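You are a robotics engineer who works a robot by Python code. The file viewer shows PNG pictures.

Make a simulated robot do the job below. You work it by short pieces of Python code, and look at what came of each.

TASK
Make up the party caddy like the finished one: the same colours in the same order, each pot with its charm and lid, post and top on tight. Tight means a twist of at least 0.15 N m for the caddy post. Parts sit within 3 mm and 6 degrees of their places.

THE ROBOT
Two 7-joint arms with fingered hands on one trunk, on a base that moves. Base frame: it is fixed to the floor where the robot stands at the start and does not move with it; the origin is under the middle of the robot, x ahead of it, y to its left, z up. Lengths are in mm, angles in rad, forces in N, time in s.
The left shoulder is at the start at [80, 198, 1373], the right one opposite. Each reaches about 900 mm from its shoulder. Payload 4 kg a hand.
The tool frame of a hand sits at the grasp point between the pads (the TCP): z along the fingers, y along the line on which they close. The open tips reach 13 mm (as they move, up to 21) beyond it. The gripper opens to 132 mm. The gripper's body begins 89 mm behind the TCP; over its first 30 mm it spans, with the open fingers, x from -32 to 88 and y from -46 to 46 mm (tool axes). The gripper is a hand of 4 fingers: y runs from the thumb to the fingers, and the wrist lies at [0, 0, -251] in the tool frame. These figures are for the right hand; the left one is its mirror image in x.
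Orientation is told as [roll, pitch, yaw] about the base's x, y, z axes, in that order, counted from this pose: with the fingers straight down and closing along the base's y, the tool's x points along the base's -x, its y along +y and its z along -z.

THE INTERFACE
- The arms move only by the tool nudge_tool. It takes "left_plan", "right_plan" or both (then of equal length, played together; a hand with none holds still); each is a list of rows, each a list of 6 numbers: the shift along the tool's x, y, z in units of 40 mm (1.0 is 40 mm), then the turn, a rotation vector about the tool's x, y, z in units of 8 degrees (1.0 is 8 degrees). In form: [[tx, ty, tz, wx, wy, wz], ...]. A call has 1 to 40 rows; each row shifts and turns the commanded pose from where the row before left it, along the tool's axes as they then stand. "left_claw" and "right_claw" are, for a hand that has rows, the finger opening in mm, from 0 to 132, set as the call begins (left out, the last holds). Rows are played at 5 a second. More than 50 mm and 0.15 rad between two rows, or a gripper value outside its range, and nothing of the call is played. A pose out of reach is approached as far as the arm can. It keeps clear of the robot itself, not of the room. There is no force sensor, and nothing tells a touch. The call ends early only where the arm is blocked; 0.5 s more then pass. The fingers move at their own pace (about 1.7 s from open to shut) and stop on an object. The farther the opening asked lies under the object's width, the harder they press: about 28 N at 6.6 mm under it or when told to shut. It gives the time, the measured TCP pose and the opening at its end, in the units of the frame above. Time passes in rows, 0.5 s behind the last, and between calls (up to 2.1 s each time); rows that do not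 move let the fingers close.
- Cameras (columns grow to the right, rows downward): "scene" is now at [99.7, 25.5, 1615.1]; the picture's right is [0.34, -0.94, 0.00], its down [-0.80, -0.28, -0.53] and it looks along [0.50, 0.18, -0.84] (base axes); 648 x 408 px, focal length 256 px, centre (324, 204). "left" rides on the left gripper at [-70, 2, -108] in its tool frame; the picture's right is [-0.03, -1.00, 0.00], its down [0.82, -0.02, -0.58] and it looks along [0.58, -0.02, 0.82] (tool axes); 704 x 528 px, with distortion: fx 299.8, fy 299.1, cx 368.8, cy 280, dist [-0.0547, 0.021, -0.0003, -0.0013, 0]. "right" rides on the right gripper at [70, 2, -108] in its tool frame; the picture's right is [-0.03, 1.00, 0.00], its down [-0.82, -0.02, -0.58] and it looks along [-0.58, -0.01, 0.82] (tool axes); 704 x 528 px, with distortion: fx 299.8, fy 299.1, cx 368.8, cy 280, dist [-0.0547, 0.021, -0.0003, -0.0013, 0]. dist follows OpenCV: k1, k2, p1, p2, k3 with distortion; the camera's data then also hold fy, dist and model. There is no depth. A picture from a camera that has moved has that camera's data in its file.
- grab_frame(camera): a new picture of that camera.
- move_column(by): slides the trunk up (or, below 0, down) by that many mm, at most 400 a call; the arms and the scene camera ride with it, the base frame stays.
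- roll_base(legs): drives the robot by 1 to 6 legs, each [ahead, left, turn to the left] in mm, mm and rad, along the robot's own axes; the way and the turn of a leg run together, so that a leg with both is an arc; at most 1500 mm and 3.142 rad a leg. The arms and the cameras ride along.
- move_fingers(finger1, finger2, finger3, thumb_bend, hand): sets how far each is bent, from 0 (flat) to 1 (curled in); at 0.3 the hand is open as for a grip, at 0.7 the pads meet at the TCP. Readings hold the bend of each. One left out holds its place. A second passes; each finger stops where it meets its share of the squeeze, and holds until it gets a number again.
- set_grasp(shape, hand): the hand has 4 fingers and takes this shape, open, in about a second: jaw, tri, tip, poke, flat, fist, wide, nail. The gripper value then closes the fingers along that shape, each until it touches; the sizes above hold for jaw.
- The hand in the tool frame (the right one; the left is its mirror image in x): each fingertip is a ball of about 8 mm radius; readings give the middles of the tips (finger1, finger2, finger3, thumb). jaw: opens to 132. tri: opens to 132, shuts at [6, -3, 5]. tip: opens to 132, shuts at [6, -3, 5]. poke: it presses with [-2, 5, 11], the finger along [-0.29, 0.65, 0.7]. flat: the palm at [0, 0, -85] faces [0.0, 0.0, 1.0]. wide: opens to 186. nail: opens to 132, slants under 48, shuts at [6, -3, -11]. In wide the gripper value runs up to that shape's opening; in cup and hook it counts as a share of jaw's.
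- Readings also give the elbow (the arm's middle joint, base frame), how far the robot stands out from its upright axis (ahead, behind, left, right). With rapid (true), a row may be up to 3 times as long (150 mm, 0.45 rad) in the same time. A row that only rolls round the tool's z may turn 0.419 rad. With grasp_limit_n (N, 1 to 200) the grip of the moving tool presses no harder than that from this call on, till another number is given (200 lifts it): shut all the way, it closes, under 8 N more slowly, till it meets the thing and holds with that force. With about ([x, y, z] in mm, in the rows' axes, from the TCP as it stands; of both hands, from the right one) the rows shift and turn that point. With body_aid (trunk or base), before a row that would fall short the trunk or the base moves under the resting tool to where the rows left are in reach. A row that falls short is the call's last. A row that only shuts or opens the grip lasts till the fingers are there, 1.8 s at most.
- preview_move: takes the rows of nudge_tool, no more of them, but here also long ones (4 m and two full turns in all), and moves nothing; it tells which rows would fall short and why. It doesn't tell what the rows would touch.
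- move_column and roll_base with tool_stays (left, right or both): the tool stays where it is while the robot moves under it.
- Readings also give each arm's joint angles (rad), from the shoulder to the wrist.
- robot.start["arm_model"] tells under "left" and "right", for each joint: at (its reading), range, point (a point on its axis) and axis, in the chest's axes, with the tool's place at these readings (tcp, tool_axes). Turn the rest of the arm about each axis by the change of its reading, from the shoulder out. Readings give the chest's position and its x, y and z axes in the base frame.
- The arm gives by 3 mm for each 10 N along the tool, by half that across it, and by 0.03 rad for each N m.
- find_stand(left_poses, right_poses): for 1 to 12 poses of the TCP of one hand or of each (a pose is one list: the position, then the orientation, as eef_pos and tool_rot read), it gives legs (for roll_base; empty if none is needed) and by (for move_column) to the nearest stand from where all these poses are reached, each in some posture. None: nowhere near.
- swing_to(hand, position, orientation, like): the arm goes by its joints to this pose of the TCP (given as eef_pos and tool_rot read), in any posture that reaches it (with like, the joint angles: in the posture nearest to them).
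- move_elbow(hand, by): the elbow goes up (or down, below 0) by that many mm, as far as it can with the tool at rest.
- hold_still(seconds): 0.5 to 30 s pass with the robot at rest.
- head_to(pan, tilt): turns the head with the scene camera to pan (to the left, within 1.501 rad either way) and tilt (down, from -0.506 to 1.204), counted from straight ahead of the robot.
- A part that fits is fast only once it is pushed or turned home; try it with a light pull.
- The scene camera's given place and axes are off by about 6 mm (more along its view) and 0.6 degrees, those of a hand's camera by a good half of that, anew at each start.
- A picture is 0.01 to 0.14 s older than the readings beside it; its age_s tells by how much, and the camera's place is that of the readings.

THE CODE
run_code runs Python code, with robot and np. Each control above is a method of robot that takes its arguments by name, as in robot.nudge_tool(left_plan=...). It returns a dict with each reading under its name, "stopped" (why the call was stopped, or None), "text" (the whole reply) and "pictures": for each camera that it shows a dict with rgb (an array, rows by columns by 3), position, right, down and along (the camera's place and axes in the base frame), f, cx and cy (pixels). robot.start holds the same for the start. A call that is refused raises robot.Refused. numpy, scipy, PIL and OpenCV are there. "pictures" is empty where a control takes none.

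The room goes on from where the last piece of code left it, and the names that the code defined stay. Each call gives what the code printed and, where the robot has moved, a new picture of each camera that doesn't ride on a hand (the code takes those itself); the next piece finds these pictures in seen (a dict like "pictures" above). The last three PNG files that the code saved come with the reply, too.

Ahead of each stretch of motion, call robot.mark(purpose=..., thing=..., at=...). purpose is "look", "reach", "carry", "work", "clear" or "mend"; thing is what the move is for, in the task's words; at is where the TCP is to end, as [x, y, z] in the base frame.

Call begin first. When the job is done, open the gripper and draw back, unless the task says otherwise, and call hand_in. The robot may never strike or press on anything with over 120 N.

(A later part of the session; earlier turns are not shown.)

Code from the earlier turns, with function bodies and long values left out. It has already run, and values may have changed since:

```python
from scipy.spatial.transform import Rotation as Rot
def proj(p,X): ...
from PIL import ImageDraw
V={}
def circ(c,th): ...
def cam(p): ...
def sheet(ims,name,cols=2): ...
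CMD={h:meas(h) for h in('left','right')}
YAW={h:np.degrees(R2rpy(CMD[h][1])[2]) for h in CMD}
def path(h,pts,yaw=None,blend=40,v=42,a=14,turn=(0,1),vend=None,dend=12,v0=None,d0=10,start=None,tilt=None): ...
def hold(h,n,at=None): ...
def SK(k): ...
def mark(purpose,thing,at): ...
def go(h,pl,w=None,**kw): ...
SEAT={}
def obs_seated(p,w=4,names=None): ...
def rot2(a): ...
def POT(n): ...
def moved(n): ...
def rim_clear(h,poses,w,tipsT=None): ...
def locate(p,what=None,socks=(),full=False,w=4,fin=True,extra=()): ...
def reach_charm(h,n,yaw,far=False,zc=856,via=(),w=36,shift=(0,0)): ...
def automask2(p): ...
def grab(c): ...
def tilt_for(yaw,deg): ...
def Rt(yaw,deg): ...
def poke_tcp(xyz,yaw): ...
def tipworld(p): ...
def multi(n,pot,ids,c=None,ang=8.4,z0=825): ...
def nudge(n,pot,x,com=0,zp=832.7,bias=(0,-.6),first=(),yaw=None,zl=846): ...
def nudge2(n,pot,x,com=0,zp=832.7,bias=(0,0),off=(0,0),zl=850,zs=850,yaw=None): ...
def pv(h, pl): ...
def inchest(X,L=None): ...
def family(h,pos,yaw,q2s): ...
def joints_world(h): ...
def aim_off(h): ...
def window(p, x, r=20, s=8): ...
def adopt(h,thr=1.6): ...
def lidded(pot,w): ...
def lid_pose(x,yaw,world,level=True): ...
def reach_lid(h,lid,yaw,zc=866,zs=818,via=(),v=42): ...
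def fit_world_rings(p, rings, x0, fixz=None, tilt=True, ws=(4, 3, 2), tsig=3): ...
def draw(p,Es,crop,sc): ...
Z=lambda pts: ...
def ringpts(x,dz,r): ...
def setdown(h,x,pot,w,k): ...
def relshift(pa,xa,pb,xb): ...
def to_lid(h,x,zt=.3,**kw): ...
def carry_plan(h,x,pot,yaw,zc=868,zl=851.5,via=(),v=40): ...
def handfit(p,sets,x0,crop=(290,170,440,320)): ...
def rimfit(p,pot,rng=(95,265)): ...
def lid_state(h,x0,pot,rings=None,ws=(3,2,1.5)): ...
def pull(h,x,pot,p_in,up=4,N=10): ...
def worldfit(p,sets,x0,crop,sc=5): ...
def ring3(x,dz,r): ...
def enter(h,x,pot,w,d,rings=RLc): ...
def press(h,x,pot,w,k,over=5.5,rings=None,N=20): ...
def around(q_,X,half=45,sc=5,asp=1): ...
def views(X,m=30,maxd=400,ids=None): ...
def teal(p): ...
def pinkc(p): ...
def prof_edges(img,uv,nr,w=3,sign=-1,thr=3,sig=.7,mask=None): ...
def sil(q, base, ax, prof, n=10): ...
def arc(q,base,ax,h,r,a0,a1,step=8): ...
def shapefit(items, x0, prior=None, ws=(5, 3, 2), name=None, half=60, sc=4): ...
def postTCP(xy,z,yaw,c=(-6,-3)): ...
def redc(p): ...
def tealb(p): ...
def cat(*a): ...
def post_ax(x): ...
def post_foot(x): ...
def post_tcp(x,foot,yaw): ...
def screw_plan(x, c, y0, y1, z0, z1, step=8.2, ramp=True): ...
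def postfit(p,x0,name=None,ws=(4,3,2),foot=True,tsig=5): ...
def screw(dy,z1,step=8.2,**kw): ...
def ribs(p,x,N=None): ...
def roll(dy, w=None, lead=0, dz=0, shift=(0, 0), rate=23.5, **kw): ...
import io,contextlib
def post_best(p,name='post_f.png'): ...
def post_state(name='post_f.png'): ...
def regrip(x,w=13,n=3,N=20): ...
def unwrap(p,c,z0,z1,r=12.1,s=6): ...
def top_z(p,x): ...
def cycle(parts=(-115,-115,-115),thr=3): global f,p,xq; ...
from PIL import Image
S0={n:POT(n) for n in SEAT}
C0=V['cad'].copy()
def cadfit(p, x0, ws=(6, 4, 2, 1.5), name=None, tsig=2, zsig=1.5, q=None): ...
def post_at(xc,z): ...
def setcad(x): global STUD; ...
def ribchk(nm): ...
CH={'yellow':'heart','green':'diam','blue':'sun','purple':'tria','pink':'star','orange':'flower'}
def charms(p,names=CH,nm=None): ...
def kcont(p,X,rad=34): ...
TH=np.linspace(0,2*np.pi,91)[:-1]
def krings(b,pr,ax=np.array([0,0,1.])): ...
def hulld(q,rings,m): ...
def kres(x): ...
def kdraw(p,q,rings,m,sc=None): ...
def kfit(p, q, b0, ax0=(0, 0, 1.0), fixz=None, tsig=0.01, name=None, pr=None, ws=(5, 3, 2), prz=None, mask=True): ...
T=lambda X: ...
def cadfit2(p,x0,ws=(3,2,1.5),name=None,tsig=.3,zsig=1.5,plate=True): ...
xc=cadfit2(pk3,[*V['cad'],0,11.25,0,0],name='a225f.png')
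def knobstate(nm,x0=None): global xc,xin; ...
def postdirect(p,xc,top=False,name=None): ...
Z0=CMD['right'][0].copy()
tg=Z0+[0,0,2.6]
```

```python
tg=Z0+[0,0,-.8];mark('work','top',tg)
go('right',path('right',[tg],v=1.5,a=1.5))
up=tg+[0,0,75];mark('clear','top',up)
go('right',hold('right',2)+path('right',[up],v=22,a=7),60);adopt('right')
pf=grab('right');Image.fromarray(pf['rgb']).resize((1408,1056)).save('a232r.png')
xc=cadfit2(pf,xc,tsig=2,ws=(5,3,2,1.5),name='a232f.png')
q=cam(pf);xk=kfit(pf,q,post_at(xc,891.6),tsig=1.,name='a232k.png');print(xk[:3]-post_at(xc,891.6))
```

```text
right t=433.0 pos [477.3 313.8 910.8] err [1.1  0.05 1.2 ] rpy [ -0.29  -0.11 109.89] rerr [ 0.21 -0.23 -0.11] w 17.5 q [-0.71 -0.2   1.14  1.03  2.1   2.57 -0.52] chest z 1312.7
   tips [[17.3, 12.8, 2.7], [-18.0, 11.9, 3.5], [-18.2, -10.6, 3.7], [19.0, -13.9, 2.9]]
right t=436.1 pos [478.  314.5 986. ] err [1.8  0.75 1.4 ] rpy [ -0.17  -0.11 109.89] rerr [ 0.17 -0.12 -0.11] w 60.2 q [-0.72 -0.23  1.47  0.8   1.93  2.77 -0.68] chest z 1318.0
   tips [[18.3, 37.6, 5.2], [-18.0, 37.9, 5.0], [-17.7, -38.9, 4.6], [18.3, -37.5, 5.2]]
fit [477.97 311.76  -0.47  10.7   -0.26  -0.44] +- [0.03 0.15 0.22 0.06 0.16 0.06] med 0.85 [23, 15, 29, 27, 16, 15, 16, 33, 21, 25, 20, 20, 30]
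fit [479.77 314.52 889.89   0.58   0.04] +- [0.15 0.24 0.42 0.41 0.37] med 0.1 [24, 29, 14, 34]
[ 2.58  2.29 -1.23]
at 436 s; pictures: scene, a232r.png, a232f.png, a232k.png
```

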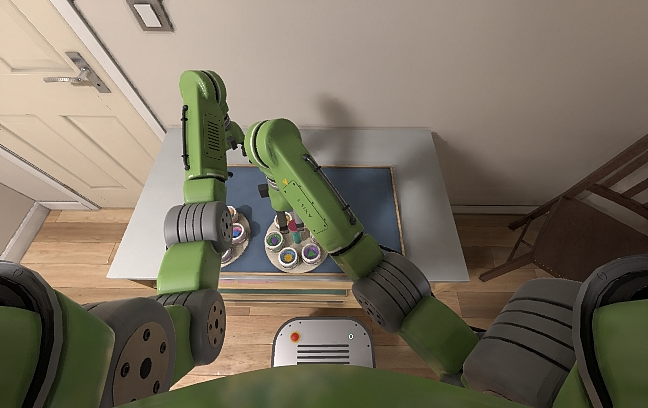

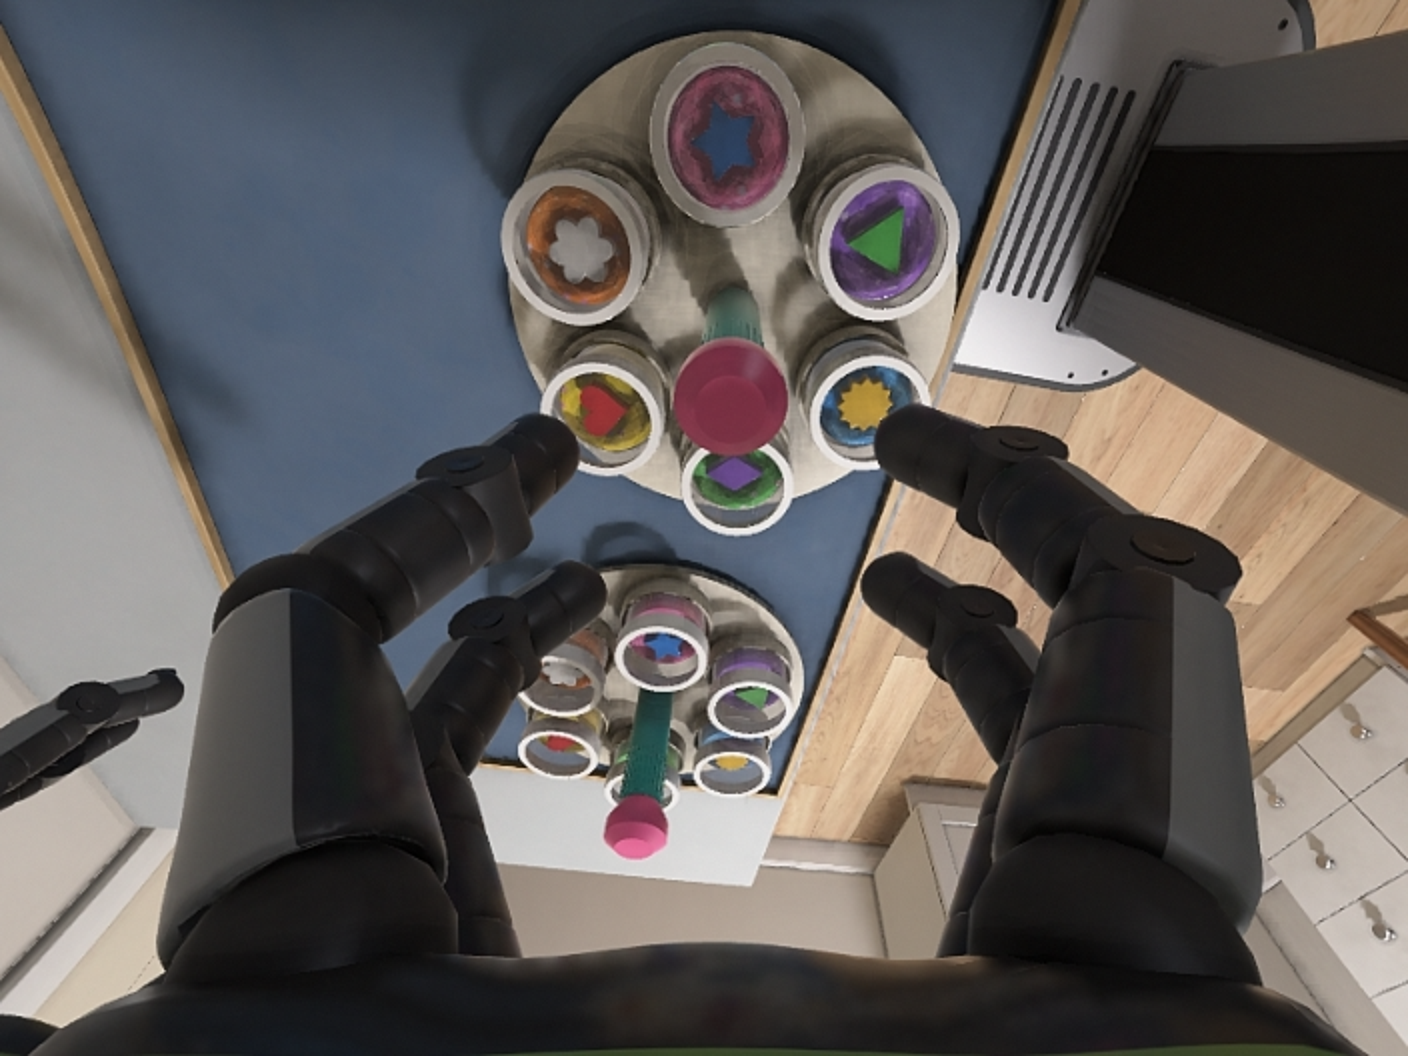

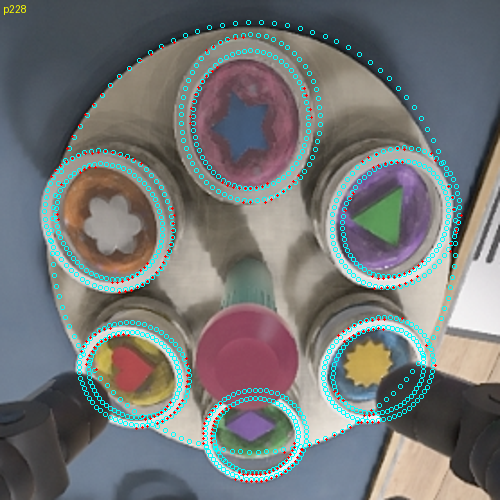

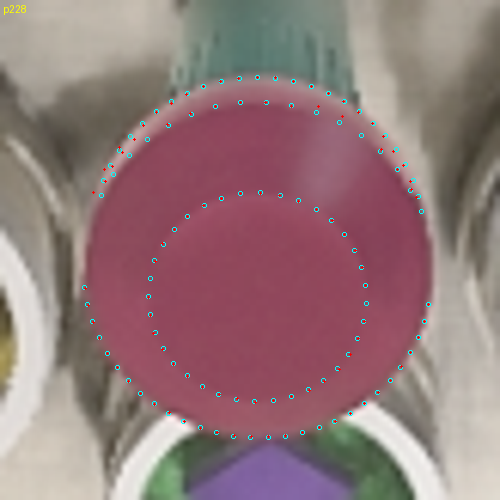

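```python
xc=cadfit2(pf,[479.7,314.5,-.5,10.9,0,0],tsig=2,ws=(4,3,2,1.5,1.5),name='a233f.png')
setcad([xc[0],xc[1],0,xc[3]]);ang=np.degrees(V['cada'][0])
locate(pf,extra=obs_seated(pf,w=2),w=2,fin=False)
xc=cadfit2(pf,[*V['cad'],0,xc[3],0,0],tsig=2,ws=(2,1.5));q=cam(pf)
xk=kfit(pf,q,post_at(xc,891.6),tsig=1.);print('top vs axis',xk[:3]-post_at(xc,891.6))
charms(pf,nm='a233c.png')
Gm=pf['rgb'].astype(np.float32).min(2)
for n in CH:
    F=lambda x:(q,x[:3],Rot.from_rotvec(np.radians([x[3],x[4],0])).as_matrix()[:,2])
    with contextlib.redirect_stdout(io.StringIO()): x=shapefit([(pf,Gm,1,4,lambda x:arc(*F(x),0,22.65,-180,174,6)),(pf,Gm,-1,4,lambda x:arc(*F(x),0,27.24,-180,174,6))],np.r_[POT(n),839.2,0,0],prior=lambda x:x[3:]/2,ws=(2,1.5))
    print(n,'lid off socket',x[:2]-SK(SEAT[n]),'z %.1f'%x[2],'tilt',x[3:])
print('caddy moved',np.linalg.norm(V['cad']-C0),xc[3])
```

```text
fit [479.77 313.91  -0.47  11.03   0.2   -0.24] +- [0.05 0.04 0.09 0.03 0.05 0.07] med 0.29 [25, 59, 51, 50, 44, 45, 58, 55, 48, 45, 59, 57, 89]
pic 228 corr [-0.25  0.8  -0.19  1.77  0.18  1.15] +- [0.4  0.35 0.24] n 455 med|r| 0.32
fit [479.83 313.92   0.02  10.99   0.05  -0.23] +- [0.05 0.04 0.09 0.03 0.05 0.07] med 0.29 [22, 59, 51, 50, 44, 45, 58, 55, 48, 45, 59, 57, 89]
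fit [479.85 314.74 890.38   0.49   0.04] +- [0.15 0.23 0.42 0.4  0.37] med 0.1 [24, 29, 14, 34]
top vs axis [ 0.43  0.91 -1.24]
p228 yellow heart off pot [0.39 0.52] 0.7 off socket 0.7 dang -0.1
p228 green diam off pot [ 1.16 -0.3 ] 1.2 off socket 1.4 dang -1.1
p228 blue sun off pot [0.11 0.56] 0.6 off socket 0.1 dang 2.1
p228 purple tria off pot [-0.72 -0.25] 0.8 off socket 1.6 dang 1.8
p228 pink star off pot [0.1  0.24] 0.3 off socket 1.2 dang 0.0
p228 orange flower off pot [-0.78  0.89] 1.2 off socket 2.1 dang 2.7
yellow lid off socket [-0.27  0.58] z 838.6 tilt [-0.05  0.21]
green lid off socket [-0.63  1.19] z 837.6 tilt [ 0.04 -0.16]
blue lid off socket [-0.23  0.1 ] z 837.9 tilt [0.22 0.17]
purple lid off socket [-0.53  1.07] z 839.6 tilt [-0.47 -0.57]
pink lid off socket [-0.14  0.86] z 851.3 tilt [0.02 0.07]
orange lid off socket [0.36 0.6 ] z 840.7 tilt [-1.07  1.03]
caddy moved 10.55563160505952 10.989921218663943
at 436 s; pictures: a233f.png, a233c.png
```

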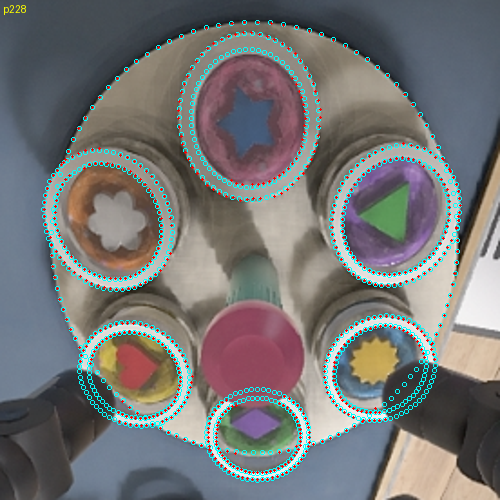

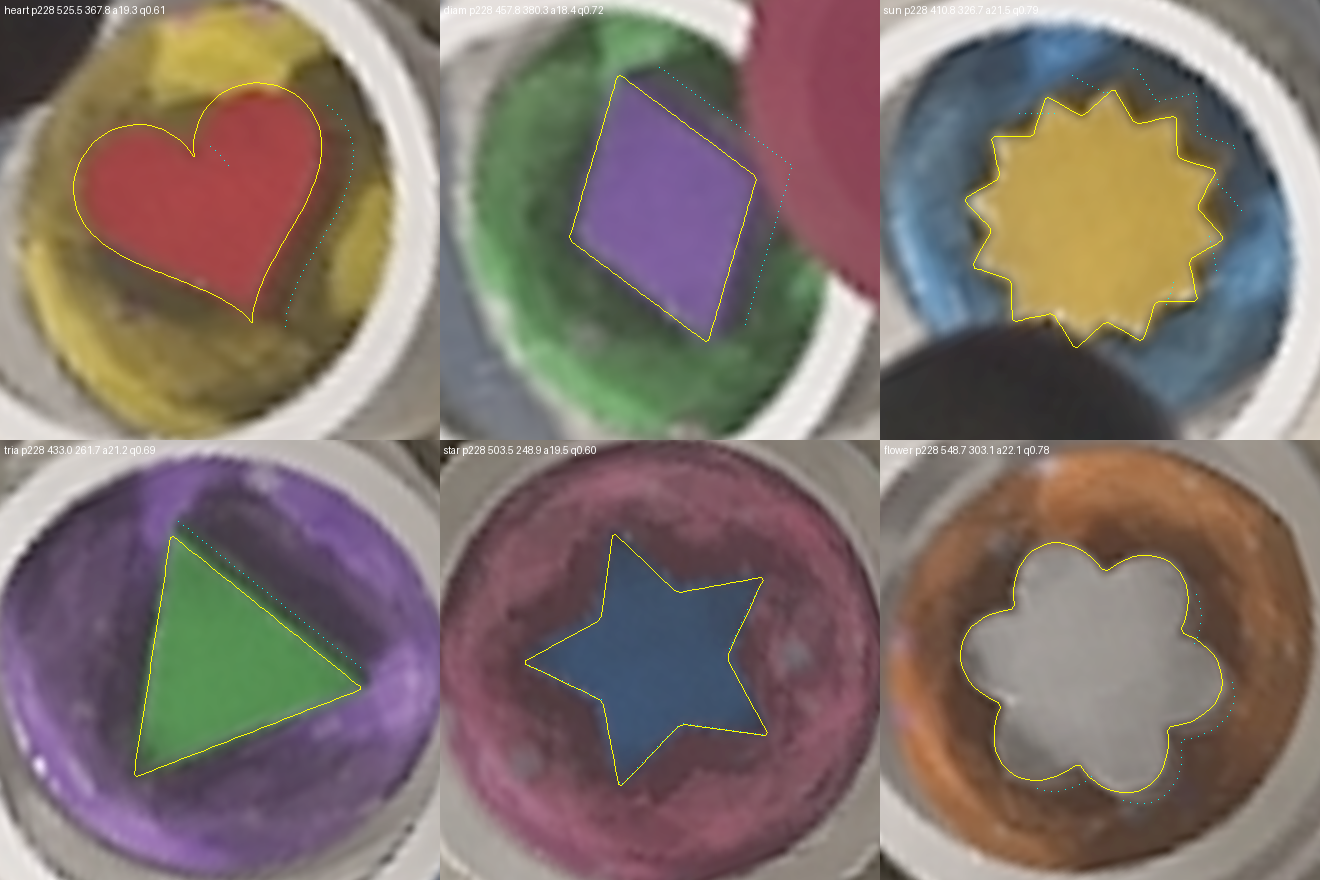

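```python
def lidim(p,n,zs=(839.2,851.3)):
    q=cam(p);c=POT(n);U=proj(q,circ(np.r_[c,839,33],TH));m=((U.min(0)+U.max(0))/2).astype(int);hf=int((U.max(0)-U.min(0)).max()/2+4);crop=(m[0]-hf,m[1]-hf,m[0]+hf,m[1]+hf);sc=640/(2*hf)
    im=draw(p,[],crop,sc);d=ImageDraw.Draw(im)
    for z,col in zip(zs,((0,255,255),(255,255,0))):
        for r in(22.65,27.24):
            for a,b in (proj(q,circ(np.r_[c,z,r],TH[::2]))+.5-crop[:2])*sc: d.ellipse([a-1.5,b-1.5,a+1.5,b+1.5],fill=col)
    return im
pL=grab('left');Image.fromarray(pL['rgb']).resize((1408,1056)).save('a234l.png')
pS=grab('scene')
sheet([lidim(pf,'pink'),lidim(pf,'purple'),around(pS,np.r_[V['cad'],830],40,8),around(pS,np.r_[V['fin'],830],40,8)],'a234p.png',2)
```

```text
at 436 s; pictures: a234l.png, a234p.png
```

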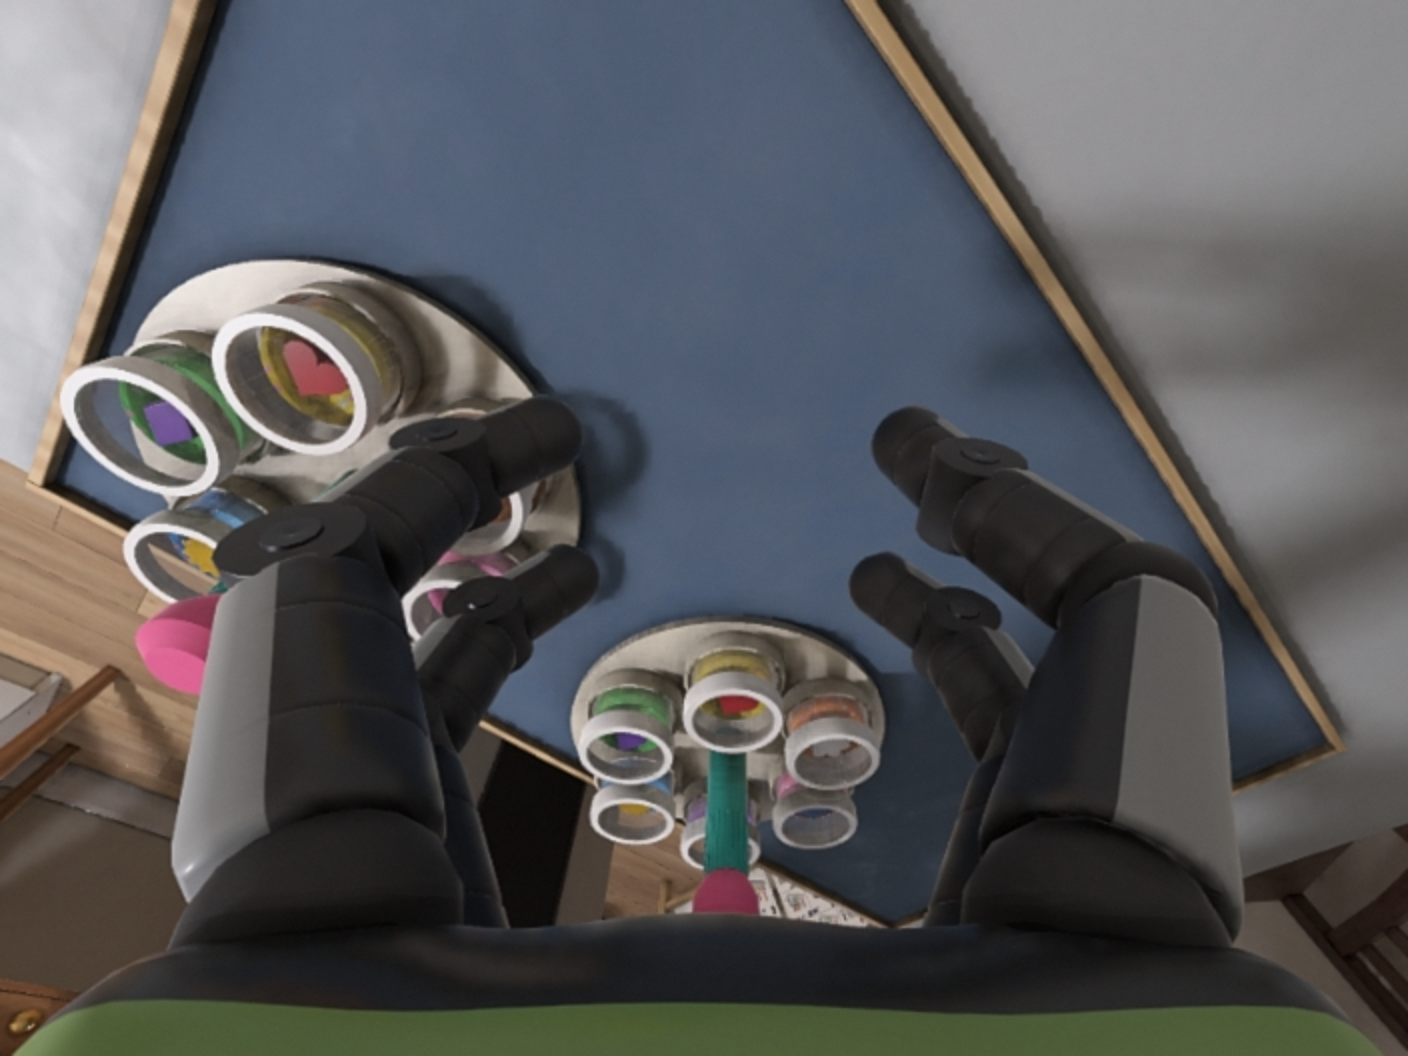

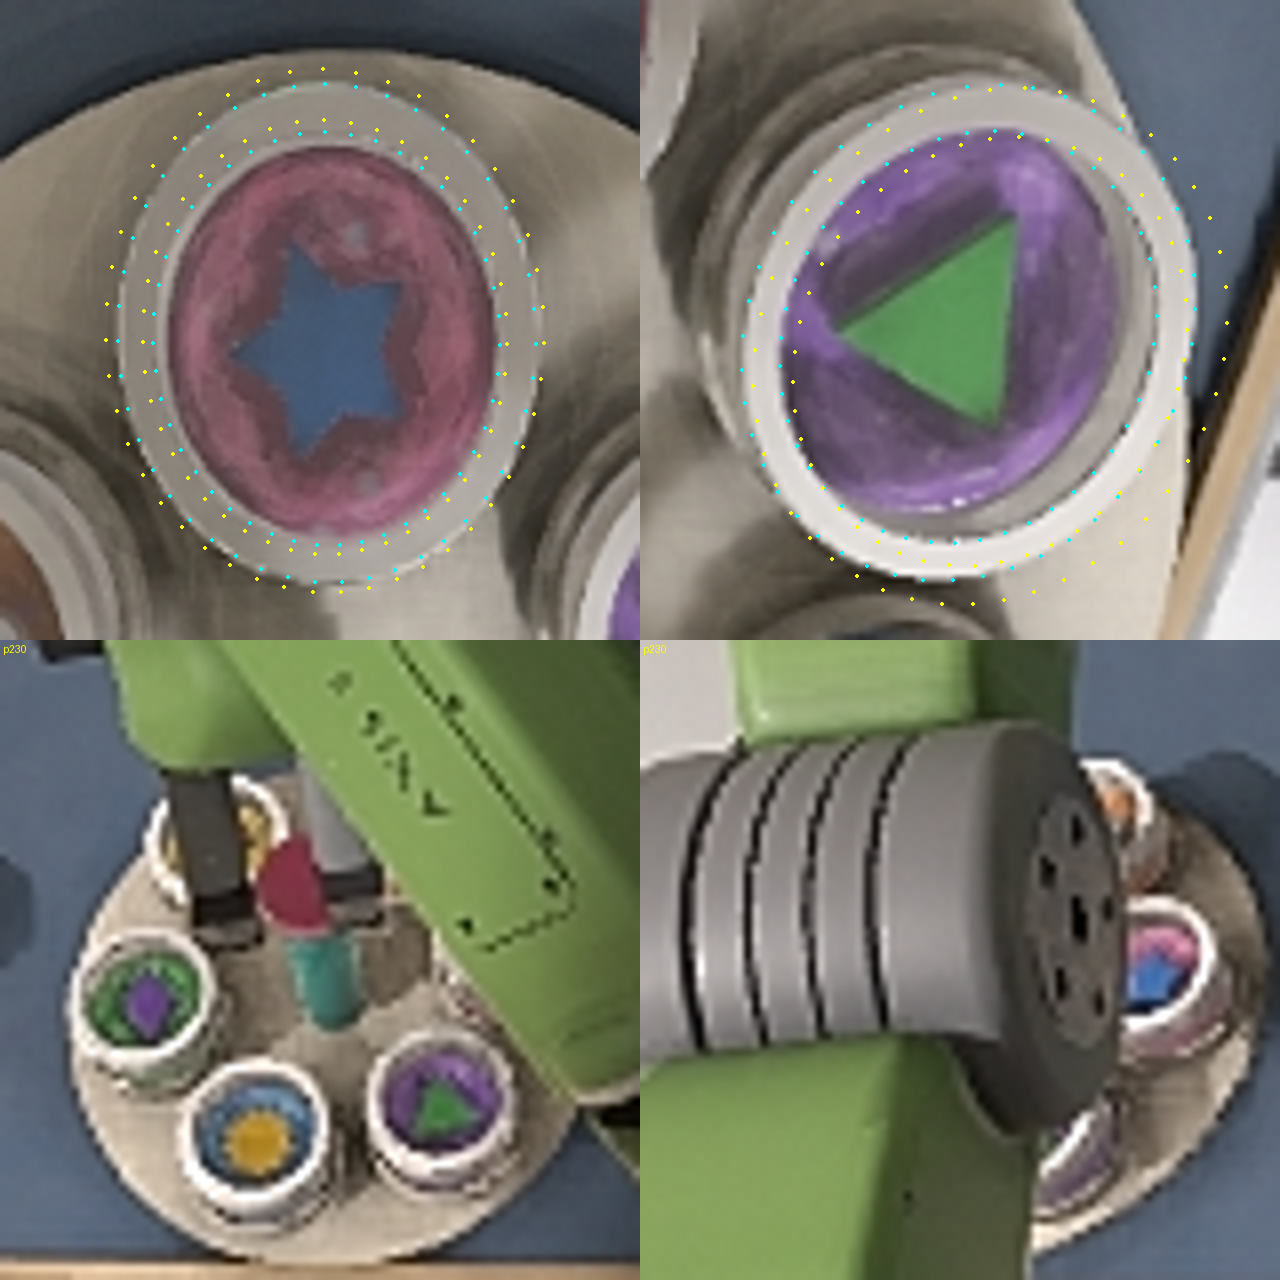

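```python
xl=cadfit2(pL,[*V['cad'],0,11,0,0],tsig=.3,ws=(3,2,1.5));q=cam(pL);Rm=rot2(xl[3])
crop=(275,295,455,465);im=draw(pL,[],crop,7);d=ImageDraw.Draw(im)
Rt=Rot.from_rotvec(np.radians([xl[4],xl[5],0])).as_matrix()
def ring(c,z,r):
    X=(circ(np.r_[Rm@c,z-790,r],TH[::3]))@Rt.T+[xl[0],xl[1],790+xl[2]]
    for a,b in (proj(q,X)+.5-crop[:2])*7: d.ellipse([a-1.5,b-1.5,a+1.5,b+1.5],fill=(0,255,255))
for n in CH: ring(S0[n]-C0,839.2,27.24)
ring(np.zeros(2),891.7,11.8);ring(np.zeros(2),891.7+11.5,18)
im.save('a235s.png')
tg=np.array([520,40,1000.]);pl=path('right',[tg],yaw=70);print(pv('right',pl))
mark('clear','top',tg);go('right',pl,90)
pS=grab('scene');around(pS,np.r_[V['cad']+[0,110],830],110,6,.6).save('a235z.png')
```

```text
fit [479.73 314.21  -1.49  11.21   0.13  -0.17] +- [0.15 0.18 0.14 0.05 0.05 0.05] med 0.18 [60, 57, 60, 54, 60, 57, 60, 57, 60, 54, 47, 34, 88]
right hand would fall short: row 5, 6, 7, 10 (row 5: joint 3, 6 at its end (1 is at the shoulder); short by 31.0 mm and 0.087 rad; the last pose is in reach with the trunk moved by 50.0 mm; with body_aid the robot looks for a place from which the rows are in reach)
right 
right hand would fall short: row 5, 6, 7, 10 (row 5: joint 3, 6 at its end (1 is at the shoulder); short by 31.0 mm and 0.087 rad; the last pose is in reach with the trunk moved by 50.0 mm; with body_aid the robot looks for a place from which the rows are in reach)
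right fingertips at the last pose, as now bent (base frame): [[478.0, 36.0, 995.0], [491.0, 70.0, 995.0], [562.0, 44.0, 995.0], [550.0, 10.0, 995.0]]
Traceback (most recent call last):
  File "code219", line 11, in <module>
    mark('clear','top',tg);go('right',pl,90)
                           ~~^^^^^^^^^^^^^^^
  File "code19", line 14, in go
    return play(**{h:pl,h[0]+'w':w},**kw)
  File "code55", line 9, in play
    if 'every row is in reach' not in rr['text']: print(rr['text']);raise RuntimeError('preview')
                                                                    ^^^^^^^^^^^^^^^^^^^^^^^^^^^^^
RuntimeError: preview
at 436 s; pictures: scene, a235s.png
```

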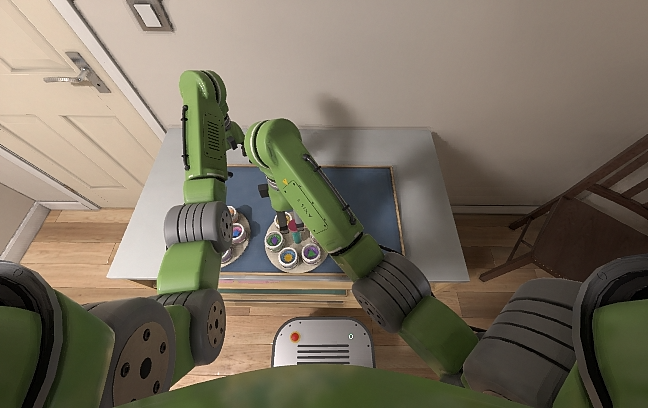

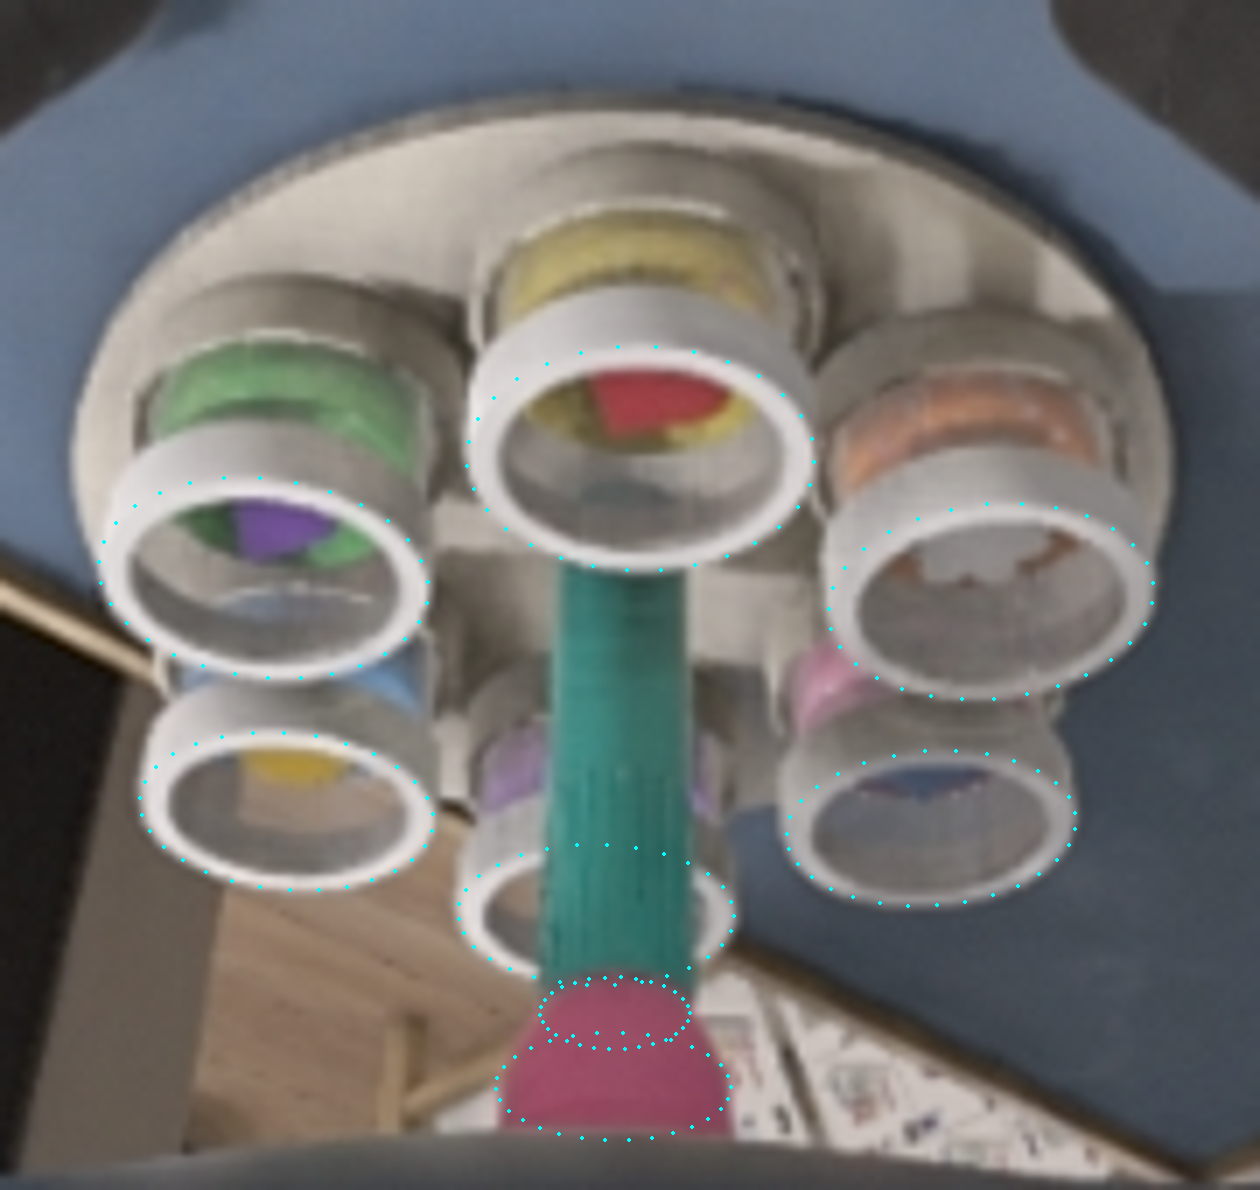

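```python
tg=np.array([650,140,965.]);pl=path('right',[tg],yaw=100);ok=pv('right',pl);print(ok)
if ok=='ok':
    mark('clear','top',tg);go('right',pl,90)
    pS=grab('scene');around(pS,np.r_[V['cad']+[0,60],830],110,6,.6).save('a236z.png')
    pL2=grab('left');print(cadfit2(pL2,xl,tsig=.3,ws=(3,2,1.5)))
```

```text
ok
right t=438.9 pos [651.4 139.6 965.9] err [ 1.4 -0.4  0.9] rpy [-0.11 -0.17 99.92] rerr [ 0.19 -0.08 -0.08] w 88.2 q [-0.16 -0.01  1.29  0.68  2.12  2.55 -0.87] chest z 1318.5
   tips [[18.2, 53.0, 5.6], [-18.0, 52.5, 4.9], [-18.3, -53.0, 4.9], [17.3, -52.6, 5.7]]
fit [479.76 314.26  -1.5   11.21   0.14  -0.18] +- [0.15 0.18 0.14 0.05 0.05 0.05] med 0.18 [60, 55, 60, 54, 60, 57, 60, 58, 60, 54, 43, 36, 90]
[479.76 314.26  -1.5   11.21   0.14  -0.18]
at 439 s; pictures: scene, a236z.png
```

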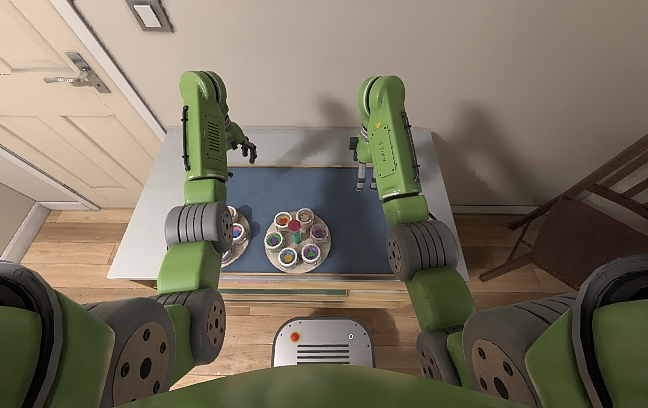

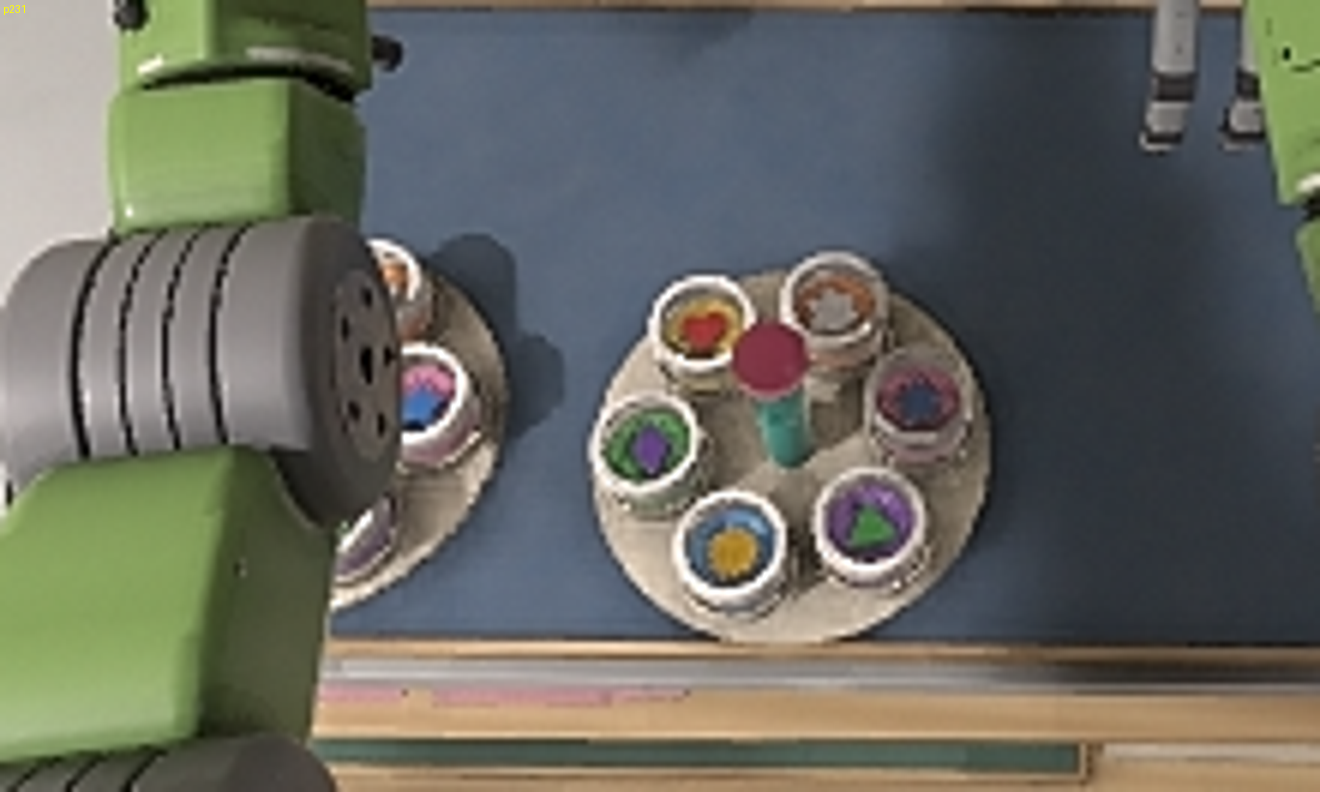

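Request:
hand_in()

```text
Handed in.
```

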